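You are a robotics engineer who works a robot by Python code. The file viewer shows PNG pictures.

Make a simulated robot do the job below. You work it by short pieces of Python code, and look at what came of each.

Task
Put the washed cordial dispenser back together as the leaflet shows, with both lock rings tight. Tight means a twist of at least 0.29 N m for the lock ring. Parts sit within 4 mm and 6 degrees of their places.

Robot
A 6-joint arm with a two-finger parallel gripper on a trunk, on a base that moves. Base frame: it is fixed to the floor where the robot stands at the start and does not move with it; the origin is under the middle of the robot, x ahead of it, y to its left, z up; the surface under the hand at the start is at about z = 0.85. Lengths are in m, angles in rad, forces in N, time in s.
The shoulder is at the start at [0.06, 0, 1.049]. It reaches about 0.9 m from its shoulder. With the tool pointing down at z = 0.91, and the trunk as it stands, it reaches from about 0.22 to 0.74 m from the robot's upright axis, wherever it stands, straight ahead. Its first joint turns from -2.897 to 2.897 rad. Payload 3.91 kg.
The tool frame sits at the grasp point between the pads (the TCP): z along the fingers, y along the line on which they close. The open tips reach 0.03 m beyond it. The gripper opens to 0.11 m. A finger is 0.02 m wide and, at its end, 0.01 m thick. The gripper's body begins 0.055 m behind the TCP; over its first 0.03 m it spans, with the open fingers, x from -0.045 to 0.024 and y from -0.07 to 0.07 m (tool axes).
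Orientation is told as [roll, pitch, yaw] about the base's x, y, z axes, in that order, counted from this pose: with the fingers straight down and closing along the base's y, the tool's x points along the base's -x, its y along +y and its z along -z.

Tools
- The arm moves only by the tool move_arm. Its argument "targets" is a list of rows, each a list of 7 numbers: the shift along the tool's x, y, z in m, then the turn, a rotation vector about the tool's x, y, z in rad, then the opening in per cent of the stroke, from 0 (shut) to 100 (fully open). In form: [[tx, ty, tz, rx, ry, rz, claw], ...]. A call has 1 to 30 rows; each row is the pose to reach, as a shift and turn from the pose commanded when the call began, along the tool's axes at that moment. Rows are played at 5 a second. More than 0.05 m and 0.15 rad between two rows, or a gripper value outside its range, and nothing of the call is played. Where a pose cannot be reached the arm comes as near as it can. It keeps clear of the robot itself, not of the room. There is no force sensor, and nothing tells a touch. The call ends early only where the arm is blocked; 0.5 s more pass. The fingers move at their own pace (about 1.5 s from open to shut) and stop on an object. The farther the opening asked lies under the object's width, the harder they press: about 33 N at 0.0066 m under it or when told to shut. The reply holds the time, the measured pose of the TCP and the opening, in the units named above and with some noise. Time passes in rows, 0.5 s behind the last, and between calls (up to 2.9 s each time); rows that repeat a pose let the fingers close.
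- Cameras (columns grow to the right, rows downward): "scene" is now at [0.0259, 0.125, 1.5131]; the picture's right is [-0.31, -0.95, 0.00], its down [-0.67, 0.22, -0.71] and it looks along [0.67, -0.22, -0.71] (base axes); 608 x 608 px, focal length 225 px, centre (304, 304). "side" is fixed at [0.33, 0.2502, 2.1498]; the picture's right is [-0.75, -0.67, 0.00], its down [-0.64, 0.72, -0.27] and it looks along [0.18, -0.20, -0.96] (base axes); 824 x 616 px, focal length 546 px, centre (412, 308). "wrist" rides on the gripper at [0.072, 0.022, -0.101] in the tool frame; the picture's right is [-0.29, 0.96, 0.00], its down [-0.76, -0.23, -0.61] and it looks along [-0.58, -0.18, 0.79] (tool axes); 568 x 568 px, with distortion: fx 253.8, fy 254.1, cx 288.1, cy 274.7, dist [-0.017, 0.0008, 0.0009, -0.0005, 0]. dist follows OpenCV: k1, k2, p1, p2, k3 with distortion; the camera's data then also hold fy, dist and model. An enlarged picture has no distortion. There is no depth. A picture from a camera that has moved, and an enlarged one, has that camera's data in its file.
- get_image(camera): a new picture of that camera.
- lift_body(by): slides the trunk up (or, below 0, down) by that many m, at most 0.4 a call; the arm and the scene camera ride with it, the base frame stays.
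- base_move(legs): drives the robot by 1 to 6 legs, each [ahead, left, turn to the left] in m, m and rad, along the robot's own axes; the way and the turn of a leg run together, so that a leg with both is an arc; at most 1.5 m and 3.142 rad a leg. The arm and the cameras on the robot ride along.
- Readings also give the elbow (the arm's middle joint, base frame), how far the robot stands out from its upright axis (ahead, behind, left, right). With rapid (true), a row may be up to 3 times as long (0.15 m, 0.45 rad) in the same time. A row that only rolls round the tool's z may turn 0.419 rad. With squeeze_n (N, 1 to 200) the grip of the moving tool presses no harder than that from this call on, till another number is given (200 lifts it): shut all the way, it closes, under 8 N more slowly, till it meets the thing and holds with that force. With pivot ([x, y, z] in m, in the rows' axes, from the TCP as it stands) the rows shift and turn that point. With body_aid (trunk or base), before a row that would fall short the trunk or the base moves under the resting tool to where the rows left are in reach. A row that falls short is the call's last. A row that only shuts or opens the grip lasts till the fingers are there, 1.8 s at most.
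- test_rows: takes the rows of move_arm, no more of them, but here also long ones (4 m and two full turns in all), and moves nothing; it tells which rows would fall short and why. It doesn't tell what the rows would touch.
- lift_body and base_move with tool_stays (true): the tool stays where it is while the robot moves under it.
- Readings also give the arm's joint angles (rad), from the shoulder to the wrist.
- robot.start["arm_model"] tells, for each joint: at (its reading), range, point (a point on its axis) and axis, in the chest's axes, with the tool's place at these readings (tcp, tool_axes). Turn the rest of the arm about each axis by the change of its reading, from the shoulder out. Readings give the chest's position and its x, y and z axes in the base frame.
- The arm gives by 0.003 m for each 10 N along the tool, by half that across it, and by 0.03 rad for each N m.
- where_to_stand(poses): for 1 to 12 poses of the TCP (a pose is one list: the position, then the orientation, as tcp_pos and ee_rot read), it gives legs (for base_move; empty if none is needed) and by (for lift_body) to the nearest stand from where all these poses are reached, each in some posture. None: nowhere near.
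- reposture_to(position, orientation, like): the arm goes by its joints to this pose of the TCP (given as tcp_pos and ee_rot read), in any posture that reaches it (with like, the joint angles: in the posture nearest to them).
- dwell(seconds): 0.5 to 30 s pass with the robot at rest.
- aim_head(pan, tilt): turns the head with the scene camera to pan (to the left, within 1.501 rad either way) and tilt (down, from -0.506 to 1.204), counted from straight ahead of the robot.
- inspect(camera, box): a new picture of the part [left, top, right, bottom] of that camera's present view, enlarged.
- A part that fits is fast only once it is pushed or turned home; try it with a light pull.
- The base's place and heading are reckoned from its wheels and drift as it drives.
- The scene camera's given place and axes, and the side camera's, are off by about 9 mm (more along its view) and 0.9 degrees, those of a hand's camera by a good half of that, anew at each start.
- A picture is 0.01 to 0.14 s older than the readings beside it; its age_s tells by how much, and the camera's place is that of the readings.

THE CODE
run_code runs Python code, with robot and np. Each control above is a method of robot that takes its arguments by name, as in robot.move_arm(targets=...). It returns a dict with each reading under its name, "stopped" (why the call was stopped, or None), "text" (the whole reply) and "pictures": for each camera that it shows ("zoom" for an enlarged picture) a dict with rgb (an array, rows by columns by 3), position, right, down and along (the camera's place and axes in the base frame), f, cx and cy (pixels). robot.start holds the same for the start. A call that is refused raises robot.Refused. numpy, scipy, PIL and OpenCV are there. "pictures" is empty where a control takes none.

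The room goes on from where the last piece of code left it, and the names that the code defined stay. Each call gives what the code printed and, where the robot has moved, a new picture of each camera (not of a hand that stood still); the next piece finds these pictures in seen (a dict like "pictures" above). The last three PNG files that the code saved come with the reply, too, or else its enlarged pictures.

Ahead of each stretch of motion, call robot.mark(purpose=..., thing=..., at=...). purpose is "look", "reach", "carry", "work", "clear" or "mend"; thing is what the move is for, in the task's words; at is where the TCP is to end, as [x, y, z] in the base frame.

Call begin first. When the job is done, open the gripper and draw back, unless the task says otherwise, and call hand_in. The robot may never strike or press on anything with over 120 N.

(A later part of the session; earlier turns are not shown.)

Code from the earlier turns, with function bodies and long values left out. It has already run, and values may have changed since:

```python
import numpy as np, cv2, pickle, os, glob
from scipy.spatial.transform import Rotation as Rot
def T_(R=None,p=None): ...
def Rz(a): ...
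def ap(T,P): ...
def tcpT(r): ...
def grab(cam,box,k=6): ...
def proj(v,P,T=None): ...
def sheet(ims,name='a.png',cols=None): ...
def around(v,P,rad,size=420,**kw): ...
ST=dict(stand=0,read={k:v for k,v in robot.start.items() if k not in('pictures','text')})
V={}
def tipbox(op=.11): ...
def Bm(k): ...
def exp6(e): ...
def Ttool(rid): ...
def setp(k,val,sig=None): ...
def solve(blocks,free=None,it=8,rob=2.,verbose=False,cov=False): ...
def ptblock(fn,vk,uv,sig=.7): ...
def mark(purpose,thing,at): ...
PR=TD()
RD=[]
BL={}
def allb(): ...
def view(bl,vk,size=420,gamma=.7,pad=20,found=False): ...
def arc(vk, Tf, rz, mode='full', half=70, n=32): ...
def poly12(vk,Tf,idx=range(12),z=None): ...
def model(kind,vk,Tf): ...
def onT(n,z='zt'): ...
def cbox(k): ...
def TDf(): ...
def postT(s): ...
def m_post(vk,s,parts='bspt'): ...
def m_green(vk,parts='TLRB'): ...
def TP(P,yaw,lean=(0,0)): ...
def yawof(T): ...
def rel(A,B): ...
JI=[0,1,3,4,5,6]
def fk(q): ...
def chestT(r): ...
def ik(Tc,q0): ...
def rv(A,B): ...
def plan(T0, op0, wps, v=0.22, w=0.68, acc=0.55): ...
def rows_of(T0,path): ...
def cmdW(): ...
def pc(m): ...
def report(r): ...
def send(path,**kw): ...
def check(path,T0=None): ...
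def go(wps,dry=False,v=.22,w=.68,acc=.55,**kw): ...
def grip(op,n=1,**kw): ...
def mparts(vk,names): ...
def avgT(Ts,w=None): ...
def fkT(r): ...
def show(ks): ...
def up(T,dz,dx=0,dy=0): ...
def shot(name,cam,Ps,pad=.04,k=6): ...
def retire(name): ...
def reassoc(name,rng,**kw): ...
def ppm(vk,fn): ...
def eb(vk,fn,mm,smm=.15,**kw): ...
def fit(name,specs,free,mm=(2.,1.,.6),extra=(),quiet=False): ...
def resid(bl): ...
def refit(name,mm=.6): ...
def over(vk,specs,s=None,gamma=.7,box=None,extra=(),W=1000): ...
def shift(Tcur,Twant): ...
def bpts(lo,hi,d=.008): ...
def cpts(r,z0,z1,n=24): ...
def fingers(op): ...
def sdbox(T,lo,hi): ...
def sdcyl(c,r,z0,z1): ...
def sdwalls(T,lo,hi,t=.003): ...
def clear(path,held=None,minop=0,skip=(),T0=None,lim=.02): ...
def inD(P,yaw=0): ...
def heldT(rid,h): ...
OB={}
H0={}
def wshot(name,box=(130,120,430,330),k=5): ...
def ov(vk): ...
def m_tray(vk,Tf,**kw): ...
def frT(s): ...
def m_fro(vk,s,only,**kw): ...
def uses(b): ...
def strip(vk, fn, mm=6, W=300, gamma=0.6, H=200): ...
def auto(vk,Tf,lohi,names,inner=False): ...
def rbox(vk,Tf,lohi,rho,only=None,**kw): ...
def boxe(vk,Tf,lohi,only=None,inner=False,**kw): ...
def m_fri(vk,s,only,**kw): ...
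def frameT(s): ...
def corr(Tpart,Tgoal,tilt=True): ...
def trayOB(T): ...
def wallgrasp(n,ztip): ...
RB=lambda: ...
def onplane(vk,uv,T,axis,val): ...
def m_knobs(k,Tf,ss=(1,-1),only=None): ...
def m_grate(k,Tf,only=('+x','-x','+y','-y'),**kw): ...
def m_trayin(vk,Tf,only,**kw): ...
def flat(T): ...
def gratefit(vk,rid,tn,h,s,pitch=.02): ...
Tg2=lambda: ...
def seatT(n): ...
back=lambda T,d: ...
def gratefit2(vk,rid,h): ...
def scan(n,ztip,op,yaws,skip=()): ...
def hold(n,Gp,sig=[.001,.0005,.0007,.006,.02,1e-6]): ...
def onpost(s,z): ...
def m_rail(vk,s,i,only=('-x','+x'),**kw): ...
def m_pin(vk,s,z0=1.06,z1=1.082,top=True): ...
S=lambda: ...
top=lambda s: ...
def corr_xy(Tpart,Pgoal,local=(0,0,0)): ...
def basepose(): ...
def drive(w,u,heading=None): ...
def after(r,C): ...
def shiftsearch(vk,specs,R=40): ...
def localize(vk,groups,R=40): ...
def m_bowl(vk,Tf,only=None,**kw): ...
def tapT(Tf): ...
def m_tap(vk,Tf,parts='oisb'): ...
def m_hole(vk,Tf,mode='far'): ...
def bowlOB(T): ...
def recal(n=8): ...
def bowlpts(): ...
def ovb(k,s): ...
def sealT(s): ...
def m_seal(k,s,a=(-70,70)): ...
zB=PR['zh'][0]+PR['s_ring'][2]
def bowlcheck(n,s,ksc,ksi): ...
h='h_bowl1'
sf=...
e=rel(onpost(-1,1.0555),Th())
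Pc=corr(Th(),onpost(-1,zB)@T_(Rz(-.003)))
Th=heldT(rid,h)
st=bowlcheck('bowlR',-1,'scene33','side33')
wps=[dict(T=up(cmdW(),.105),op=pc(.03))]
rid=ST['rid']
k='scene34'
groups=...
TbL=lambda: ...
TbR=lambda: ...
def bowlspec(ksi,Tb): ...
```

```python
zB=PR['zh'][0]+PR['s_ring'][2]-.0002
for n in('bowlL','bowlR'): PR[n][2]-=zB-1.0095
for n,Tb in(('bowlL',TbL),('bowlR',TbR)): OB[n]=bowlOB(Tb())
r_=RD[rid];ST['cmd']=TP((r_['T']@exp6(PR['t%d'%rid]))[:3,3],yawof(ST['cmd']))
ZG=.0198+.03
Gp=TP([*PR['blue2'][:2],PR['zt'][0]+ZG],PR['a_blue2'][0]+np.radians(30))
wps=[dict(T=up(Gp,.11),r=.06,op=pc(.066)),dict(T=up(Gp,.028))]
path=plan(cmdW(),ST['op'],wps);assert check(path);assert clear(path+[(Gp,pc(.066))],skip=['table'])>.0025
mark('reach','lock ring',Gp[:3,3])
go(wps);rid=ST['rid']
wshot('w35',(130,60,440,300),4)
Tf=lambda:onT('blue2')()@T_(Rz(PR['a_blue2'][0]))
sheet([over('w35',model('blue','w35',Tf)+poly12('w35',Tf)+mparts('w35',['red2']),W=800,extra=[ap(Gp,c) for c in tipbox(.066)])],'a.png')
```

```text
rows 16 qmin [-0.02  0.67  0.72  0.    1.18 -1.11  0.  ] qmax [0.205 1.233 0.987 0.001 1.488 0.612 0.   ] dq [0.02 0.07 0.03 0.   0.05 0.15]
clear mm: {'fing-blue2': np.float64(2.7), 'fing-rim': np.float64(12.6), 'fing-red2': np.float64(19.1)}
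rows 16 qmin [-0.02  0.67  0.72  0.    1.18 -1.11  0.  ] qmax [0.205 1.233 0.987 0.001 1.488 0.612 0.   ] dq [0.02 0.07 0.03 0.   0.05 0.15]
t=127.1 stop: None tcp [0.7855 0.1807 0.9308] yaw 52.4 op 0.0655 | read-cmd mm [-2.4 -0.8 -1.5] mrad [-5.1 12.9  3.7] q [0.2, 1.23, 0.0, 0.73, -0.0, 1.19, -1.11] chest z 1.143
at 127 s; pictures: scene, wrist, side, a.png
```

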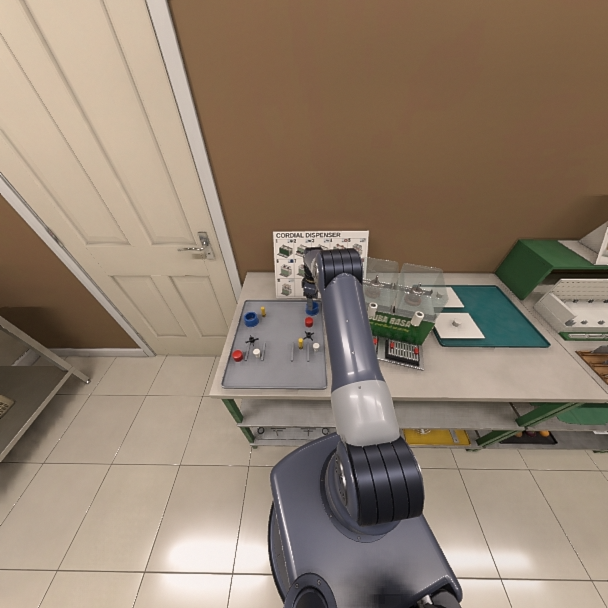

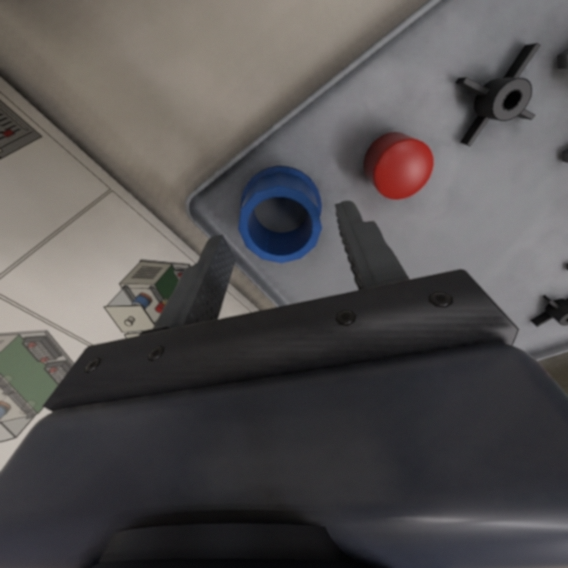

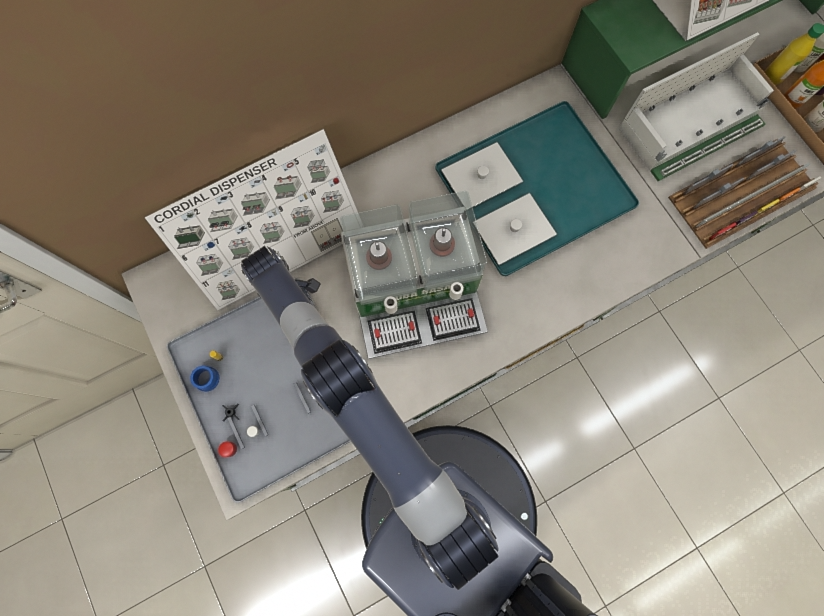

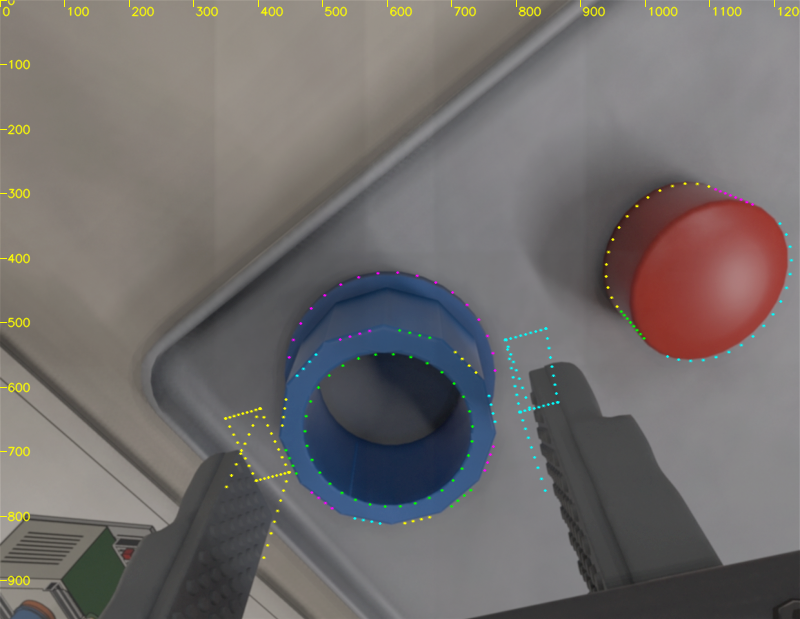

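```python
E=np.array([Rot.from_matrix(x.get('T0',x['T'])[:3,:3]@x['cmd'][:3,:3].T).as_rotvec() for x in RD[:rid] if 'cmd' in x]);print(E.mean(0)*1e3,E.std(0)*1e3)
old=RD[rid-2]['cmd'];tilt=Rot.from_matrix(old[:3,:3]@flat(old)[:3,:3].T).as_rotvec()+E.mean(0)*[1,1,0];print(tilt*1e3)
ST['cmd'][:3,:3]=Rot.from_rotvec(tilt).as_matrix()@ST['cmd'][:3,:3]
fit('w35',model('blue','w35',Tf)+poly12('w35',Tf)+mparts('w35',['red2']),['t%d'%rid,'a_blue2'],mm=(1.2,.8,.6))
print(Rot.from_matrix(Ttool(rid)[:3,:3]@flat(Ttool(rid))[:3,:3].T).as_rotvec()*1e3,Ttool(rid)[:3,3]-cmdW()[:3,3])
Gp=TP([*PR['blue2'][:2],PR['zt'][0]+ZG],PR['a_blue2'][0]+np.radians(30))
Gc=flat(shift(Ttool(rid),Gp));Gc[:3,3]=(Gc[:3,3]+Gp[:3,3])/2
mark('reach','lock ring',Gp[:3,3])
go([dict(T=Gc,v=.06)],v=.08);rid=ST['rid']
wshot('w36',(170,100,440,300),4)
fit('w36',model('blue','w36',Tf)+mparts('w36',['red2']),['t%d'%rid],mm=(2,1,.6))
print(np.round(rel(Gp,Ttool(rid))*1000,1))
```

```text
[-1.2954  0.7577  0.4663] [2.5957 2.8557 2.868 ]
[ 0.2185  3.3677 -0.0005]
w35 {'a_blue2': [0.3813], 't59': [-0.0005, 0.0002, -0.0002, -0.0014, 0.0006, -0.0001]} sd {'a_blue2': [11.7], 't59': [0.1, 0.1, 0.1, 1.0, 1.1, 0.9]}
    res(0.1mm) {'w35': '0 0 0 0 -1 -1 0 -1 -2 1 -1 0 0 0 2 -2 -3 -1'}
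[-2.8273 13.4121  0.0464] [-0.002  -0.0002 -0.0012]
rows 3 qmin [ 0.2   1.24  0.72 -0.    1.14 -1.1   0.  ] qmax [ 0.203  1.277  0.726  0.     1.173 -1.098  0.   ] dq [0.   0.02 0.   0.   0.02 0.  ]
t=128.8 stop: None tcp [0.7864 0.1823 0.9038] yaw 51.8 op 0.0655 | read-cmd mm [-2.5  0.7 -1.2] mrad [2.8 0.3 1.3] q [0.21, 1.27, 0.0, 0.73, 0.0, 1.13, -1.1] chest z 1.143
w36 {'t60': [0.0003, 0.0006, -0.0003, -0.0003, -0.0001, 0.0003]} sd {'t60': [0.1, 0.1, 0.2, 1.1, 1.2, 1.0]}
    res(0.1mm) {'w36': '0 0 0 -1 -2 0'}
[ 1.   1.2  0.  -0.9 -2.3  1.4]
at 129 s; pictures: scene, wrist, side, 542_zoom.png, 543_zoom.png, 544_zoom.png
```

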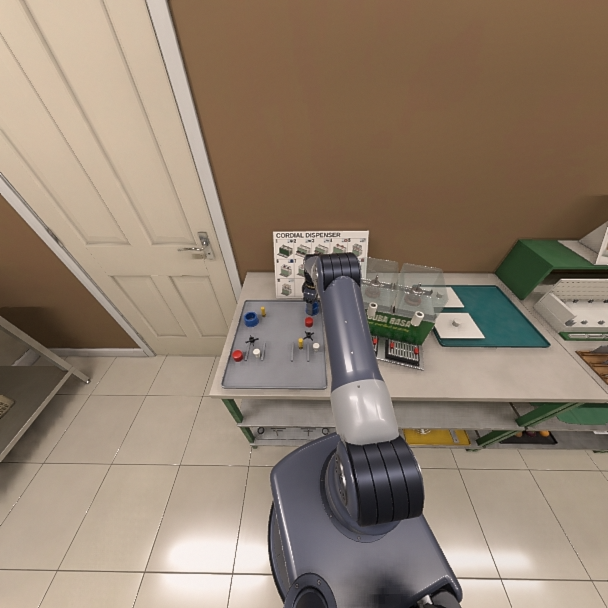

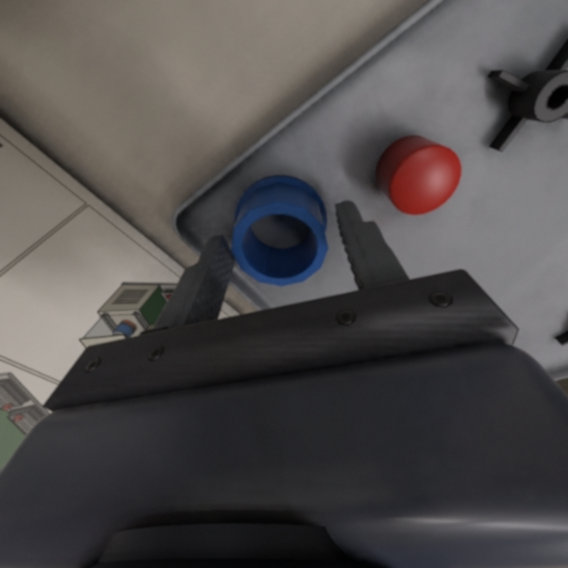

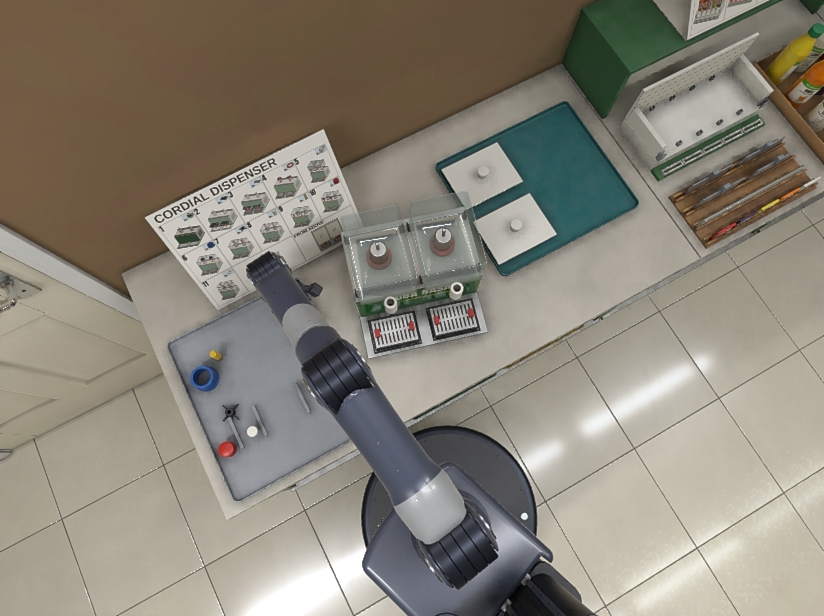

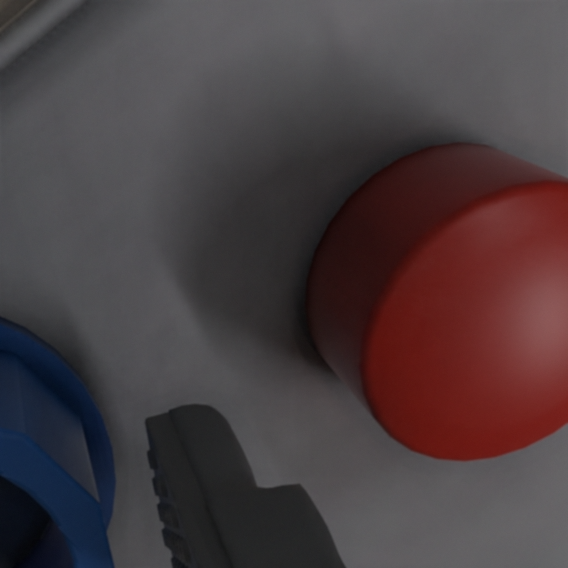

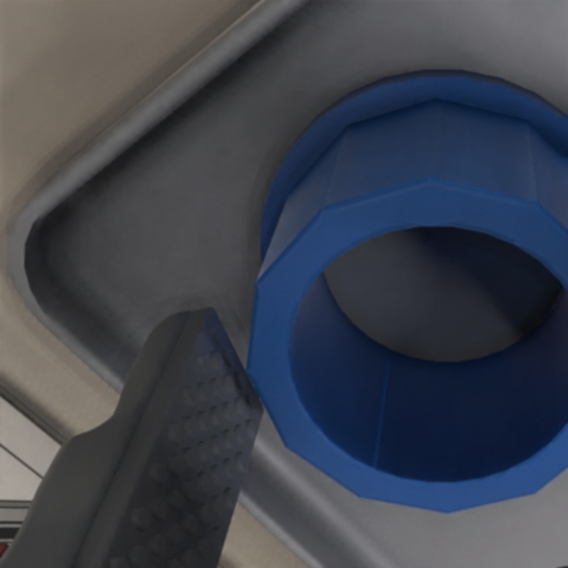

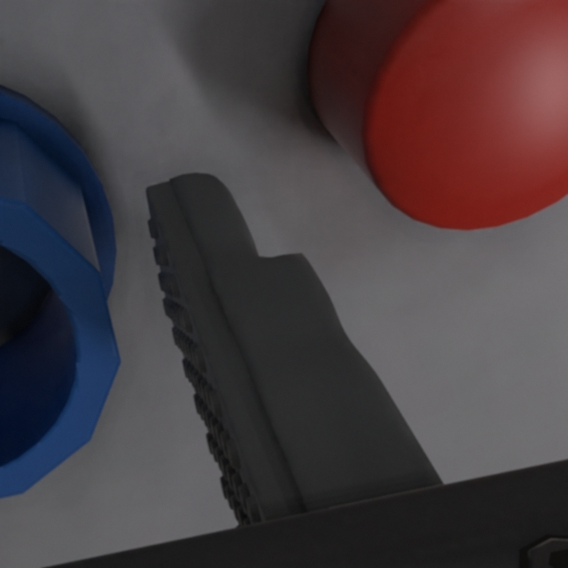

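```python
Gc=flat(shift(Ttool(rid),Gp))
send([(Gc,pc(.060))]);r=grip(0);assert .049<r['opening']<.054
recal(2)
h=hold('blue2',Gp)
sh=(Bm(ST['stand'])@basepose())@[.06,0,0,1];print('shoulder',sh)
def armdir(P): return np.arctan2(P[1]-sh[1],P[0]-sh[0])
psi=armdir(onpost(-1,0)[:3,3])+2.88
Pl=TP(onpost(-1,1.060+ZG)[:3,3],psi)
blueP=ap(H0[h],np.vstack([cpts(.03,0,.004),cpts(.0206,0,.035),cpts(.027,0,.035)]))
wps=[dict(T=up(cmdW(),.10,-.01,0),r=.06),dict(T=TP([.715,.135,1.19],np.radians(80)),r=.06),dict(T=up(Pl,.078),r=.035),dict(T=Pl,v=.09)]
path=plan(cmdW(),0,wps);assert check(path)
assert clear(path[1:],blueP,.052,T0=path[0][0],skip=['table'])>.003
mark('carry','lock ring',onpost(-1,1.075)[:3,3])
go(wps);rid=ST['rid'];Th=heldT(rid,h)
wshot('w37',(120,40,480,310),4)
sheet([over('w37',model('blue','w37',Th)+m_pin('w37',-1)+m_seal('w37',-1)+m_post('w37',1,'sp')+m_rail('w37',-1,0)+m_rail('w37',-1,1),W=1000,gamma=.9)],'a.png')
```

```text
t=129.5 stop: None tcp [0.7896 0.1799 0.9034] yaw 51.8 op 0.0597 | read-cmd mm [-0.8 -1.8 -1.6] mrad [ 2.   0.9 -0.1] q [0.21, 1.28, 0.0, 0.72, 0.0, 1.14, -1.1] chest z 1.143
t=130.6 stop: None tcp [0.7899 0.1826 0.9033] yaw 51.7 op 0.0512 | read-cmd mm [-0.4  0.9 -1.7] mrad [ 2.4  4.5 -1.1] q [0.2, 1.28, 0.0, 0.71, 0.0, 1.15, -1.1] chest z 1.143
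cmd offset [-2.3 -0.1 -0.9] 2
shoulder [0.1676 0.3051 1.1428 1.    ]
rows 19 qmin [ 0.2   0.77  0.57  0.    1.15 -2.88  0.  ] qmax [ 0.821  1.254  0.82   0.001  1.658 -1.1    0.   ] dq [0.08 0.08 0.08 0.   0.07 0.18]
clear mm: {'held-postR': np.float64(4.5), 'held-pinR': np.float64(15.8), 'held-rim': np.float64(18.5), 'fing-bowlR': np.float64(19.2)}
rows 19 qmin [ 0.2   0.77  0.57  0.    1.15 -2.88  0.  ] qmax [ 0.821  1.254  0.82   0.001  1.658 -1.1    0.   ] dq [0.08 0.08 0.08 0.   0.07 0.18]
t=134.9 stop: None tcp [ 0.5905 -0.1399  1.1101] yaw 118.2 op 0.0512 | read-cmd mm [2.3 0.1 0.3] mrad [ 2.5  8.1 -2.9] q [0.82, 0.97, 0.0, 0.69, -0.0, 1.49, -2.87] chest z 1.144
at 135 s; pictures: scene, wrist, side, a.png
```

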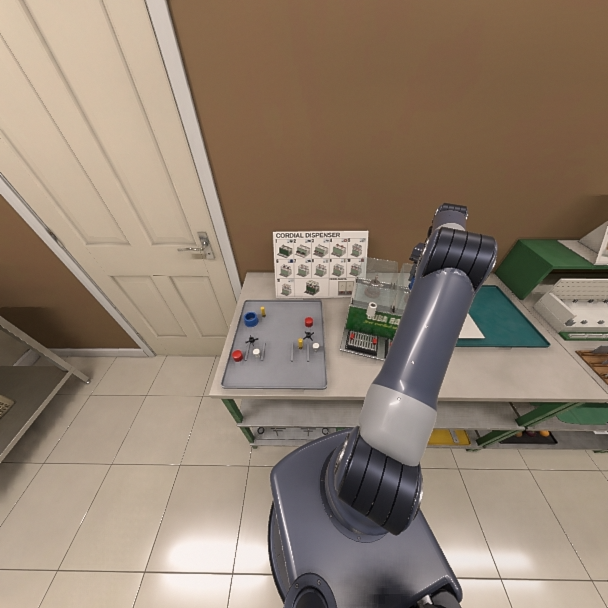

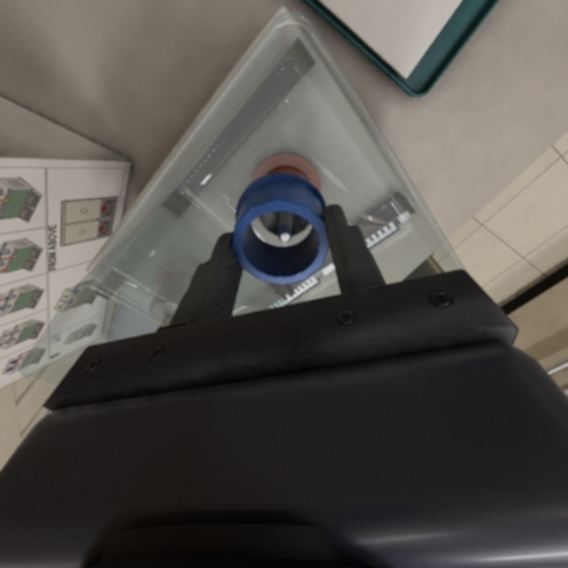

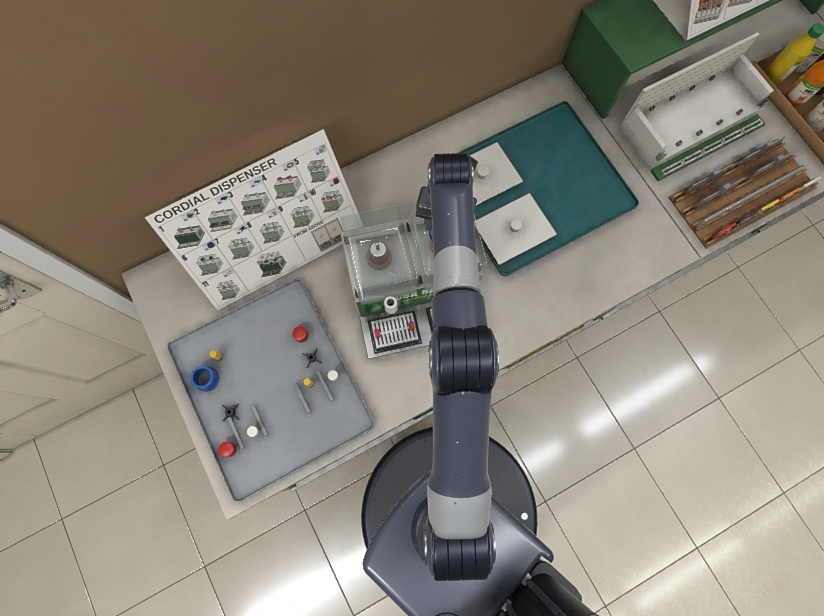

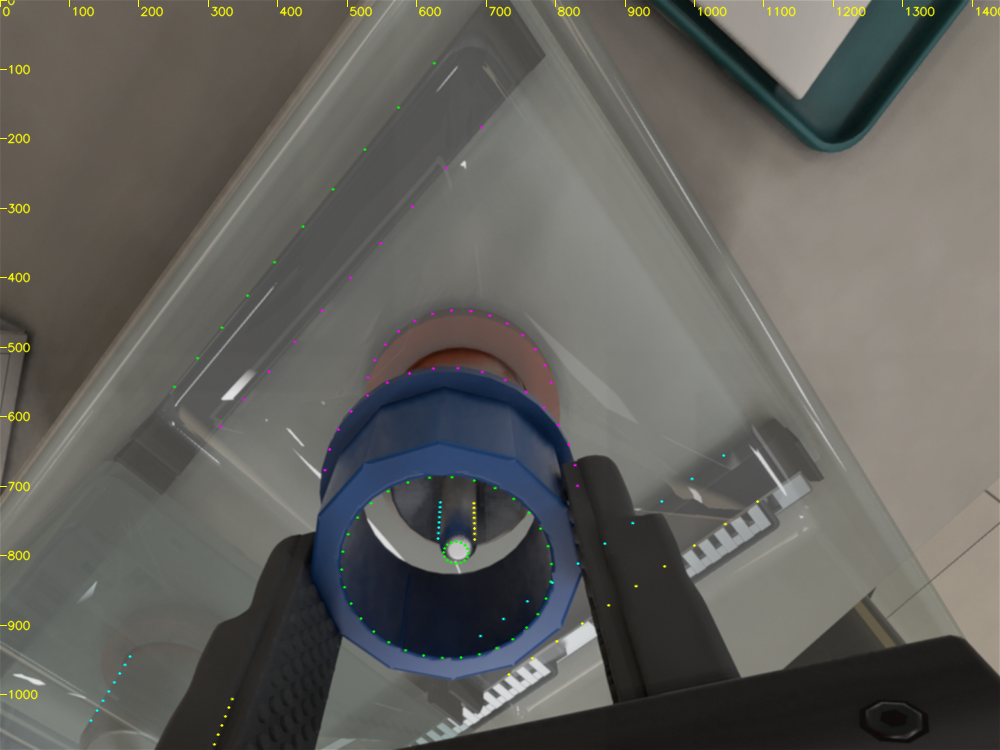

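```python
def pintop(k,s): return [arc(k,postT(s),lambda:(PR['s_pin'][0],PR['s_pin'][1]),n=16)]
PR['s_pin'][:]=[.0024,1.0858]
fit('pin',pintop('side0',1)+pintop('side0',-1)+pintop('w21',1)+pintop('w25',-1)+pintop('w29',1)+pintop('w32',-1),['s_pin'],mm=(.6,.4))
sf=m_pin('w37',-1,1.068,1.08,False)+pintop('w37',-1)+m_seal('w37',-1,(-60,60))+m_rail('w37',-1,1)+boxe('w37',onT('lid2','zl'),cbox('s_lid'),only=['-y'],ab=(.03,.2))+boxe('w37',onT('lid2','zl'),cbox('s_lid'),only=['-x'],ab=(.03,.3))
fit('w37',sf,['t%d'%rid],mm=(1.5,.8,.5))
def m_blueheld(k,Th,flange=65): 
    S=lambda:PR['s_blue'];return [arc(k,Th,lambda:(S()[0],S()[2])),arc(k,Th,lambda:(S()[3],0),'near',flange),arc(k,Th,lambda:(S()[0],0),'far',50)]
st=m_blueheld('w37',Th)
fit(h,st,[h],mm=(1,.6))
print(np.round(rel(onpost(-1,1.0556),Th())[:3]*1000,1),np.round(Th()[:3,2]*1000,1),(H0[h]@exp6(PR[h]))[:3,3])
sheet([around(V['w37'],ap(Th(),[0,0,.015]),.045,700,curves=[s[1]() for s in sf+st])],'a.png')
for dz in(0,.0003):
    try: print(robot.test_rows(targets=[[0,0,dz,0,0,.4,0],[0,0,2*dz,0,0,.8,0]])['text'])
    except Exception as e: print(e)
```

```text
pin {'s_pin': [0.0027, 1.0855]} sd {'s_pin': [0.1, 0.1]}
    res(0.1mm) {'side0': '2 1', 'w21': '-1', 'w25': '-1', 'w29': '0', 'w32': '1'}
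w37 {'t63': [-0.0005, -0.0006, -0.0011, 0.0001, 0.0009, 0.0003]} sd {'t63': [0.1, 0.1, 0.3, 0.6, 0.9, 0.8]}
    res(0.1mm) {'w37': '-1 0 0 0 -2 1 0 1'}
h_blue2 {'h_blue2': [-0.0005, -0.0001, 0.0006, -0.0021, -0.0031, 0.0]} sd {'h_blue2': [0.2, 0.1, 0.3, 4.2, 4.4, 0.0]}
    res(0.1mm) {'w37': '-2 0 0'}
[1.8 1.3 6.9] [   7.    -6.1 1000. ] [ 0.0005 -0.0001  0.0492]
every row is in reach
every row is in reach
at 135 s; pictures: scene, wrist, side, a.png
```

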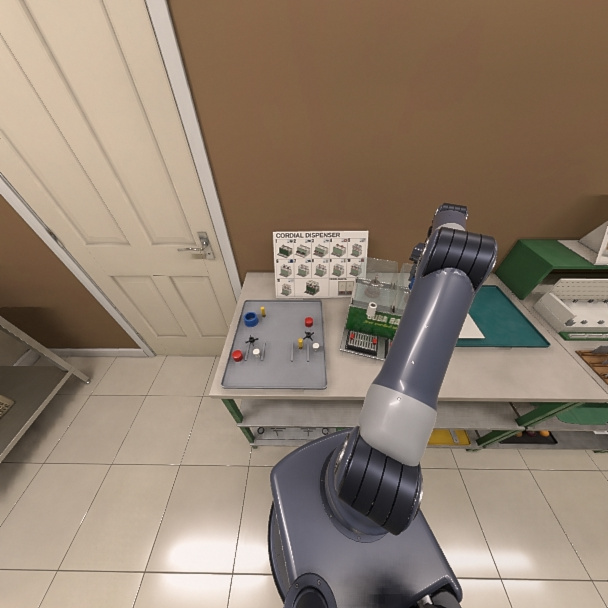

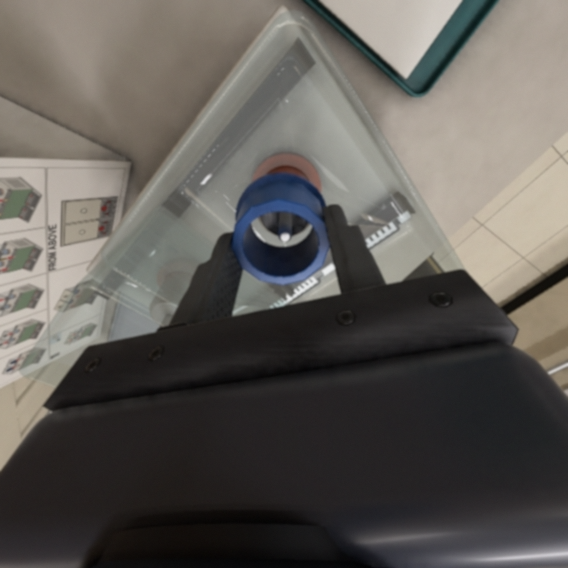

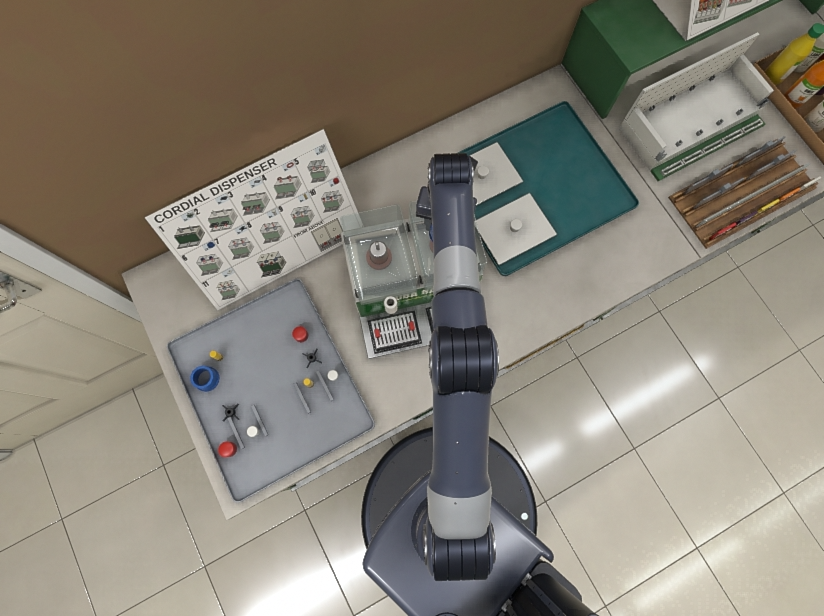

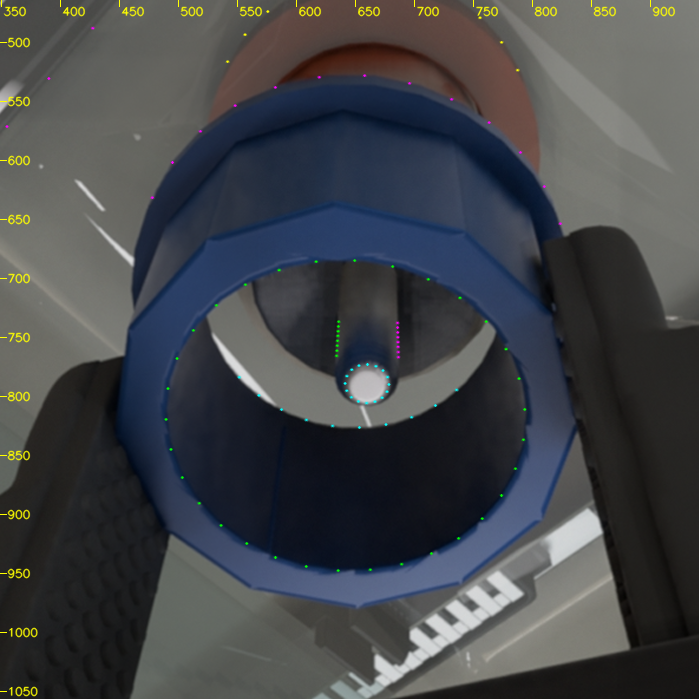

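```python
ST['cmd'][:3,:3]=Rot.from_rotvec([.002,.003,0]).as_matrix()@ST['cmd'][:3,:3]
def lag(r=None):
    r=r or ST['read'];C=basepose();q=np.array(r['joint angles'])[JI];F=C@fk(q);T=tcpT(r)
    return (F[2,3]*.6+T[2,3]*.4)-ST['cmd'][2,3]
lag0=lag();print('lag0',lag0)
Pc=flat(corr_xy(Th(),onpost(-1,1.04)[:3,3]))
mark('carry','lock ring',onpost(-1,1.075)[:3,3])
go([dict(T=up(Pc,.015),v=.025,r=0),dict(T=Pc,v=.03)],v=.04)
z=1.04
while True:
    l=lag()-lag0;print('ring z cmd %.4f lag %.1f'%(z,l*1000))
    if l>.0018 or z<1.0125: break
    dz=min(.007,z-1.012);z-=dz;send([(up(cmdW(),-dz/2),0),(up(cmdW(),-dz),0)])
rid=ST['rid'];Th=heldT(rid,h)
wshot('w38',(150,60,440,320),4)
sheet([over('w38',m_blueheld('w38',Th)+m_pin('w38',-1)+m_seal('w38',-1)+m_rail('w38',-1,1),W=800,gamma=.9)],'a.png')
```

```text
lag0 0.0006700432357082953
move mm [ -2.2  -0.  -22.5]
rows 5 qmin [ 0.82  0.96  0.71 -0.    1.42 -2.88  0.  ] qmax [ 0.822  0.972  0.752  0.     1.466 -2.879  0.   ] dq [0.   0.   0.01 0.   0.02 0.  ]
t=136.1 stop: None tcp [ 0.5885 -0.1409  1.0869] yaw 118.3 op 0.0512 | read-cmd mm [ 2.5 -0.7 -0.4] mrad [-0.9 -0.5 -1.9] q [0.82, 0.98, 0.0, 0.74, 0.0, 1.42, -2.88] chest z 1.144
ring z cmd 1.0400 lag -0.8
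t=137.5 stop: None tcp [ 0.5885 -0.1411  1.0815] yaw 118.3 op 0.0512 | read-cmd mm [ 2.5 -0.9  1.2] mrad [-0.9 -0.5 -1.9] q [0.82, 0.98, 0.0, 0.76, 0.0, 1.4, -2.88] chest z 1.144
ring z cmd 1.0330 lag 1.2
t=138.2 stop: None tcp [ 0.5889 -0.1392  1.0735] yaw 118.3 op 0.0512 | read-cmd mm [2.9 1.  0.2] mrad [ 0.  -2.2 -1.9] q [0.82, 0.98, 0.0, 0.77, 0.0, 1.39, -2.88] chest z 1.144
ring z cmd 1.0260 lag 0.7
t=138.9 stop: None tcp [ 0.5891 -0.1401  1.0694] yaw 118.3 op 0.0512 | read-cmd mm [3.1 0.1 3.1] mrad [-1.8 -0.9 -1.9] q [0.82, 0.99, 0.0, 0.77, 0.0, 1.38, -2.88] chest z 1.144
ring z cmd 1.0190 lag 3.0
at 139 s; pictures: scene, wrist, side, a.png
```

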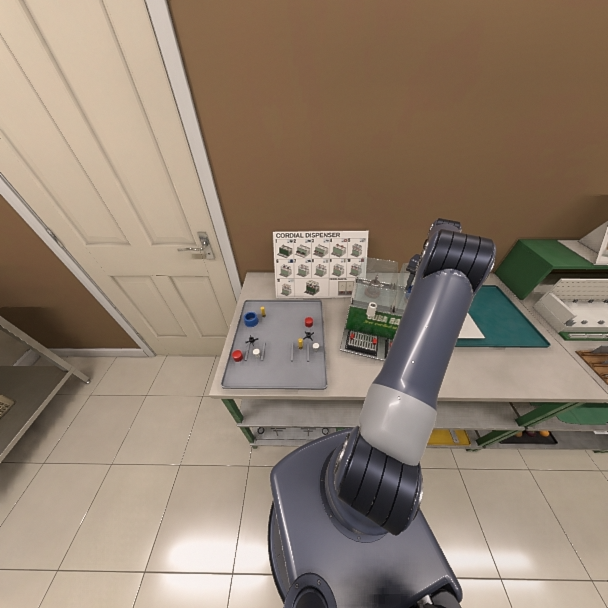

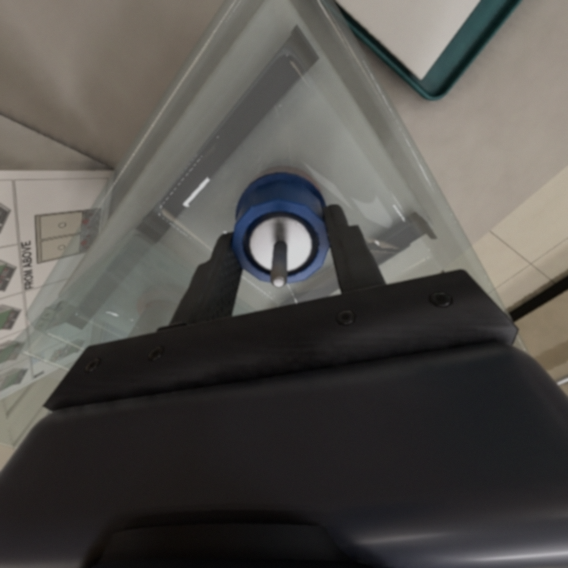

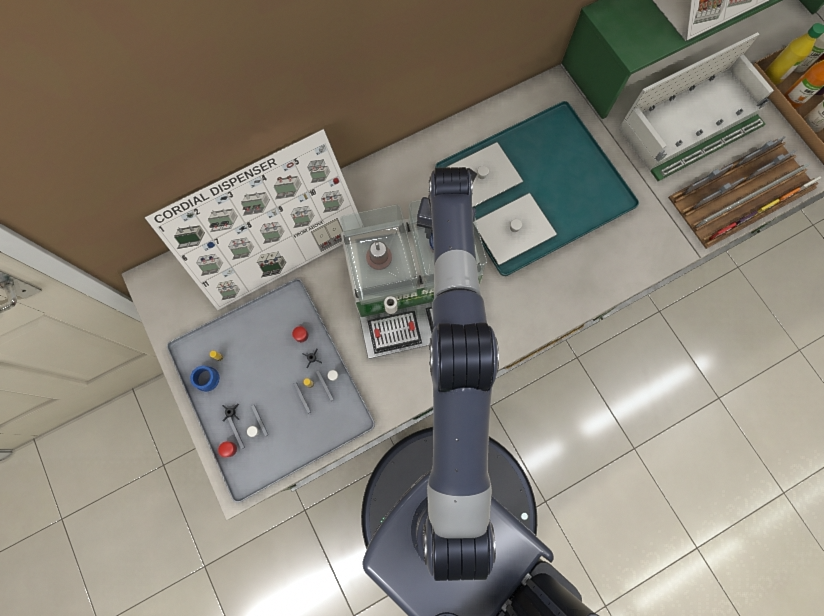

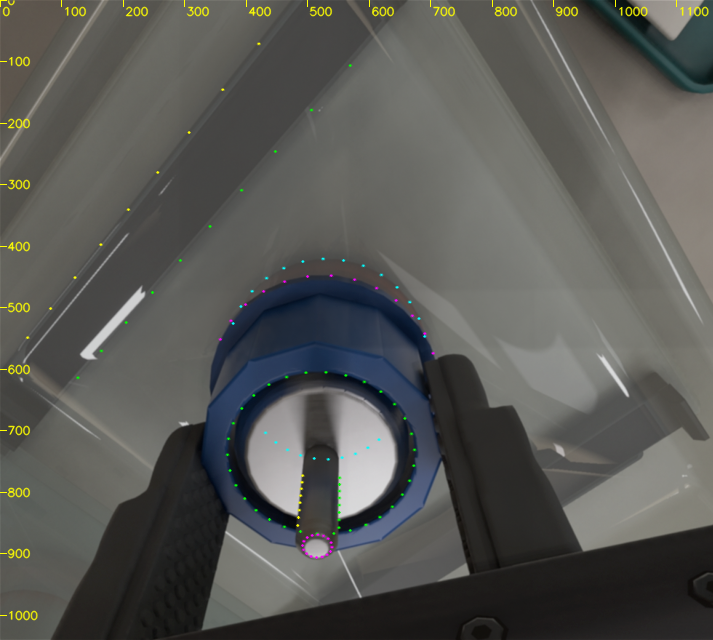

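```python
setp('s_ptop',[.0166,1.0556],.0005)
def posttop(k,s,a=(-130,130)): return [arc(k,postT(s),lambda:(PR['s_ptop'][0],PR['s_ptop'][1]),a)]
def ringfit(k,s,h,quiet=True,rails=True):
    rid=V[k]['rid'];Th=heldT(rid,h)
    sf=m_pin(k,s,1.062,1.078,False)+pintop(k,s)+posttop(k,s)
    d=shiftsearch(k,sf,25);c=onpost(s,1.07)[:3,3];solve([ptblock(lambda:c,k,proj(V[k],c)+d,1.5)],['t%d'%rid])
    bl=fit(None,sf,['t%d'%rid],mm=(.8,.5),quiet=quiet)
    hh='hh';H0[hh]=H0[h]@exp6(PR[h]);setp(hh,np.zeros(6),[.0005,.0003,.002,.004,.01,1e-6]);Th=heldT(rid,hh)
    st=[arc(k,Th,lambda:(PR['s_blue'][0],PR['s_blue'][2]),(-140,140)),arc(k,Th,lambda:(PR['s_blue'][3],0),'near',60)]
    fit(None,st,[hh],mm=(1.5,.6),quiet=quiet)
    setp('aa',[0.],.3);Ta=lambda:Th()@T_(Rz(PR['aa'][0]));best=[]
    for a in np.radians(np.arange(-15,15,3.)):
        PR['aa'][0]=a;bs=[eb(*x,.8,near=.1) for x in poly12(k,Ta,[5,6,7,11,1,4,8])];best.append(np.mean([np.std(b()*b.w) if len(b.q)>2 else 2 for b in bs]))
    PR['aa'][0]=np.radians(-15+3*np.argmin(best));fit(None,poly12(k,Ta,[5,6,7,11,1,4,8]),['aa'],mm=(.8,.5),quiet=True)
    e=rel(onpost(s,0),Th())
    print('ring z %.4f'%e[2],'xy',np.round(e[:2]*1e3,1),'slip mm',np.round(PR[hh][:3]*1e3,1),'flat angle in hand %.1f deg'%np.degrees(PR['aa'][0]),'tool-cmd',np.round((Ttool(rid)[:3,3]-cmdW()[:3,3])*1e3,1),'yaw lag mrad %.1f'%(1e3*((yawof(Ttool(rid))-yawof(cmdW())+np.pi)%(2*np.pi)-np.pi)))
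    return sf+st+poly12(k,Ta)
sp=ringfit('w38',-1,h,False)
RD[rid]['load']=1
def screwpath(ang_,dz,step=.14,op=0,c=None):
    T0=cmdW();c=ap(T0,[.0005,-.0001,0]) if c is None else c;n=int(np.ceil(abs(ang_)/step));out=[]
    for i in range(1,n+1):
        u=i/n;R=Rz(-ang_*u);out.append((T_(R,c-R@c+[0,0,-dz*u])@T0,op))
    return out
mark('work','lock ring',up(cmdW(),-.001)[:3,3])
send(screwpath(np.pi/2,.001),squeeze_n=15);rid=ST['rid'];RD[rid]['load']=1
wshot('w39',(200,150,370,310),5);sp2=ringfit('w39',-1,h,False)
sheet([over('w38',sp,box='auto',W=500),over('w39',sp2,box='auto',W=500)],'a.png')
```

```text
None {'t67': [0.0001, 0.0002, -0.0005, -0.0, 0.0, -0.0]} sd {'t67': [0.3, 0.1, 0.4, 1.2, 1.2, 1.2]}
    res(0.1mm) {'w38': '0 0 -1 2'}
None {'hh': [-0.0001, 0.0001, 0.0004, -0.0011, -0.0008, 0.0]} sd {'hh': [0.2, 0.2, 0.6, 3.6, 5.5, 0.0]}
    res(0.1mm) {'w38': '-1 0'}
ring z 1.0220 xy [ 0.5 -0.6] slip mm [-0.1  0.1  0.4] flat angle in hand -3.9 deg tool-cmd [ 2.  -0.2  4.5] yaw lag mrad -1.3
t=141.6 stop: None tcp [ 0.5884 -0.1403  1.069 ] yaw 28.6 op 0.0516 | read-cmd mm [ 1.7 -0.1  3.7] mrad [-2.3  2.2  2.9] q [0.82, 0.99, 0.0, 0.77, -0.0, 1.38, -1.31] chest z 1.144
None {'t68': [-0.0, 0.0003, 0.0004, 0.0, -0.0001, 0.0]} sd {'t68': [0.3, 0.1, 0.4, 1.2, 1.2, 1.2]}
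    res(0.1mm) {'w39': '0 0 -1 1'}
None {'hh': [0.0002, 0.0, -0.0004, -0.0003, -0.0016, 0.0]} sd {'hh': [0.2, 0.1, 0.5, 3.5, 5.6, 0.0]}
    res(0.1mm) {'w39': '0 2'}
ring z 1.0193 xy [-0.1 -0.1] slip mm [ 0.2  0.  -0.4] flat angle in hand 0.1 deg tool-cmd [1.6 0.4 3.5] yaw lag mrad 4.0
at 142 s; pictures: scene, wrist, side, a.png
```

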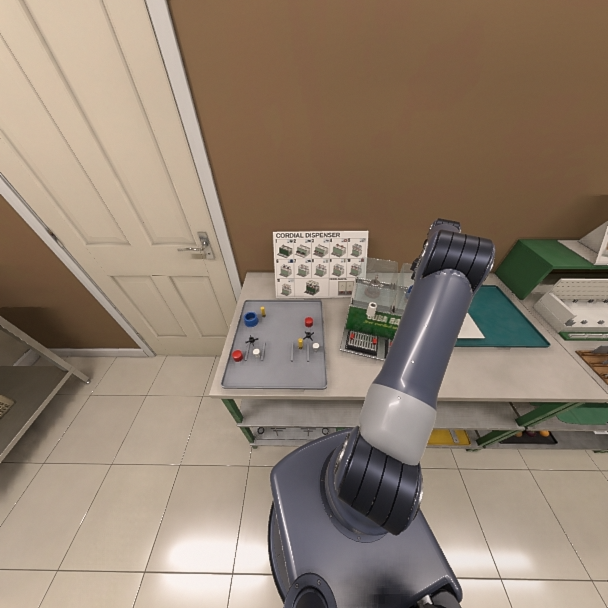

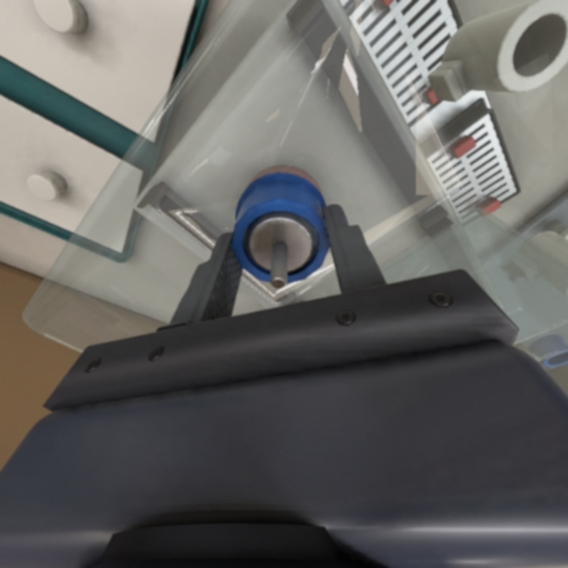

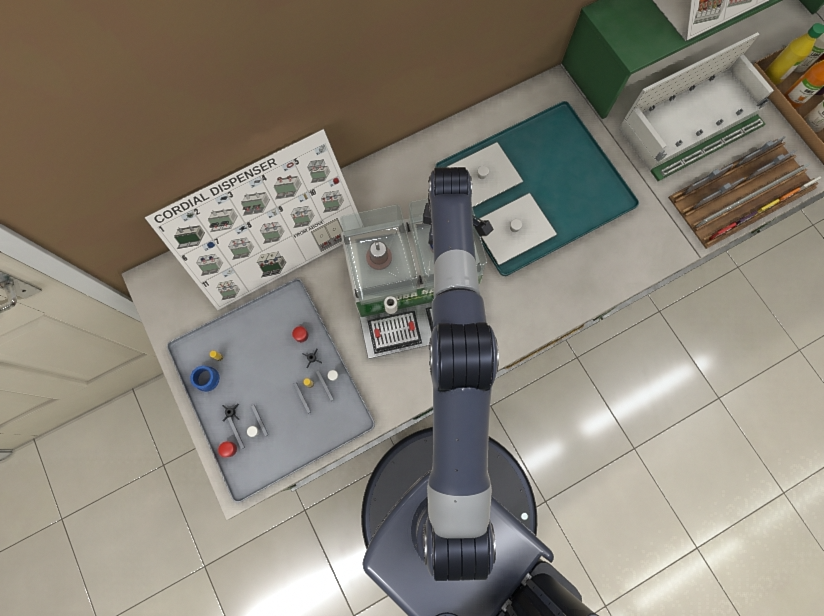

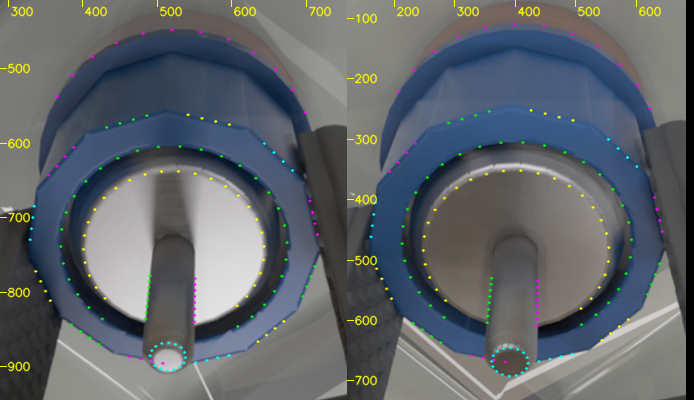

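```python
def screw(ang_,dz,op=0,**kw):
    # eased stroke; long rows if the robot takes them as pure rolls
    T0=cmdW();c=ap(T0,[.0005,-.0001,0]) if op==0 else T0[:3,3]
    for step in(.40,.145):
        n=int(np.ceil(abs(ang_)/step))+1;w=np.r_[.5,np.ones(n-2),.5];U=np.cumsum(w)/w.sum();path=[]
        for u in U:
            R=Rz(-ang_*u);path.append((T_(R,c-R@c+[0,0,-dz*u])@T0,op))
        try: return send(path,**kw)
        except robot.Refused as e: print('refused',e)
mark('work','lock ring',up(cmdW(),-.002)[:3,3])
screw(4.2,.002);rid=ST['rid'];RD[rid]['load']=1
def ringfit2(k,s,h):
    rid=V[k]['rid'];v=V[k];H_,W_=v['rgb'].shape[:2]
    sf=m_pin(k,s,1.062,1.078,False)+pintop(k,s)
    d=shiftsearch(k,sf+posttop(k,s),25);c=onpost(s,1.07)[:3,3];solve([ptblock(lambda:c,k,proj(V[k],c)+d,1.5)],['t%d'%rid])
    return sf
wshot('w40',(0,0,568,330),3)
sf=m_pin('w40',-1)+m_seal('w40',-1)+m_rail('w40',-1,0)+m_rail('w40',-1,1)+m_tap('w40',TbR)+m_tap('w40',TbL)+m_post('w40',1,'sp')+m_bowl('w40',TbR,only=['+xT','-xT','+yT','-yT'])
sheet([over('w40',sf,W=1200,gamma=.9)],'a.png')
wshot('w40b',(200,150,370,310),5);sp2=ringfit('w40b',-1,h,False)
```

```text
t=144.4 stop: None tcp [ 0.5893 -0.1402  1.0675] yaw 148.1 op 0.0516 | read-cmd mm [3.4 0.2 4.2] mrad [-1.9 -1.1  6.7] q [0.82, 0.99, 0.0, 0.78, 0.0, 1.37, 2.88] chest z 1.144
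None {'t69': [-0.0003, -0.0, -0.0002, 0.0, -0.0001, -0.0]} sd {'t69': [0.3, 0.1, 0.4, 1.2, 1.2, 1.2]}
    res(0.1mm) {'w40b': '0 0 -1 1'}
None {'hh': [0.0, 0.0, -0.0001, -0.0001, 0.0006, 0.0]} sd {'hh': [0.2, 0.1, 0.5, 3.5, 5.2, 0.0]}
    res(0.1mm) {'w40b': '0 0'}
ring z 1.0184 xy [ 0.2 -0. ] slip mm [ 0.   0.  -0.1] flat angle in hand -0.3 deg tool-cmd [2.1 0.3 4.3] yaw lag mrad 6.8
at 144 s; pictures: scene, wrist, side, a.png
```

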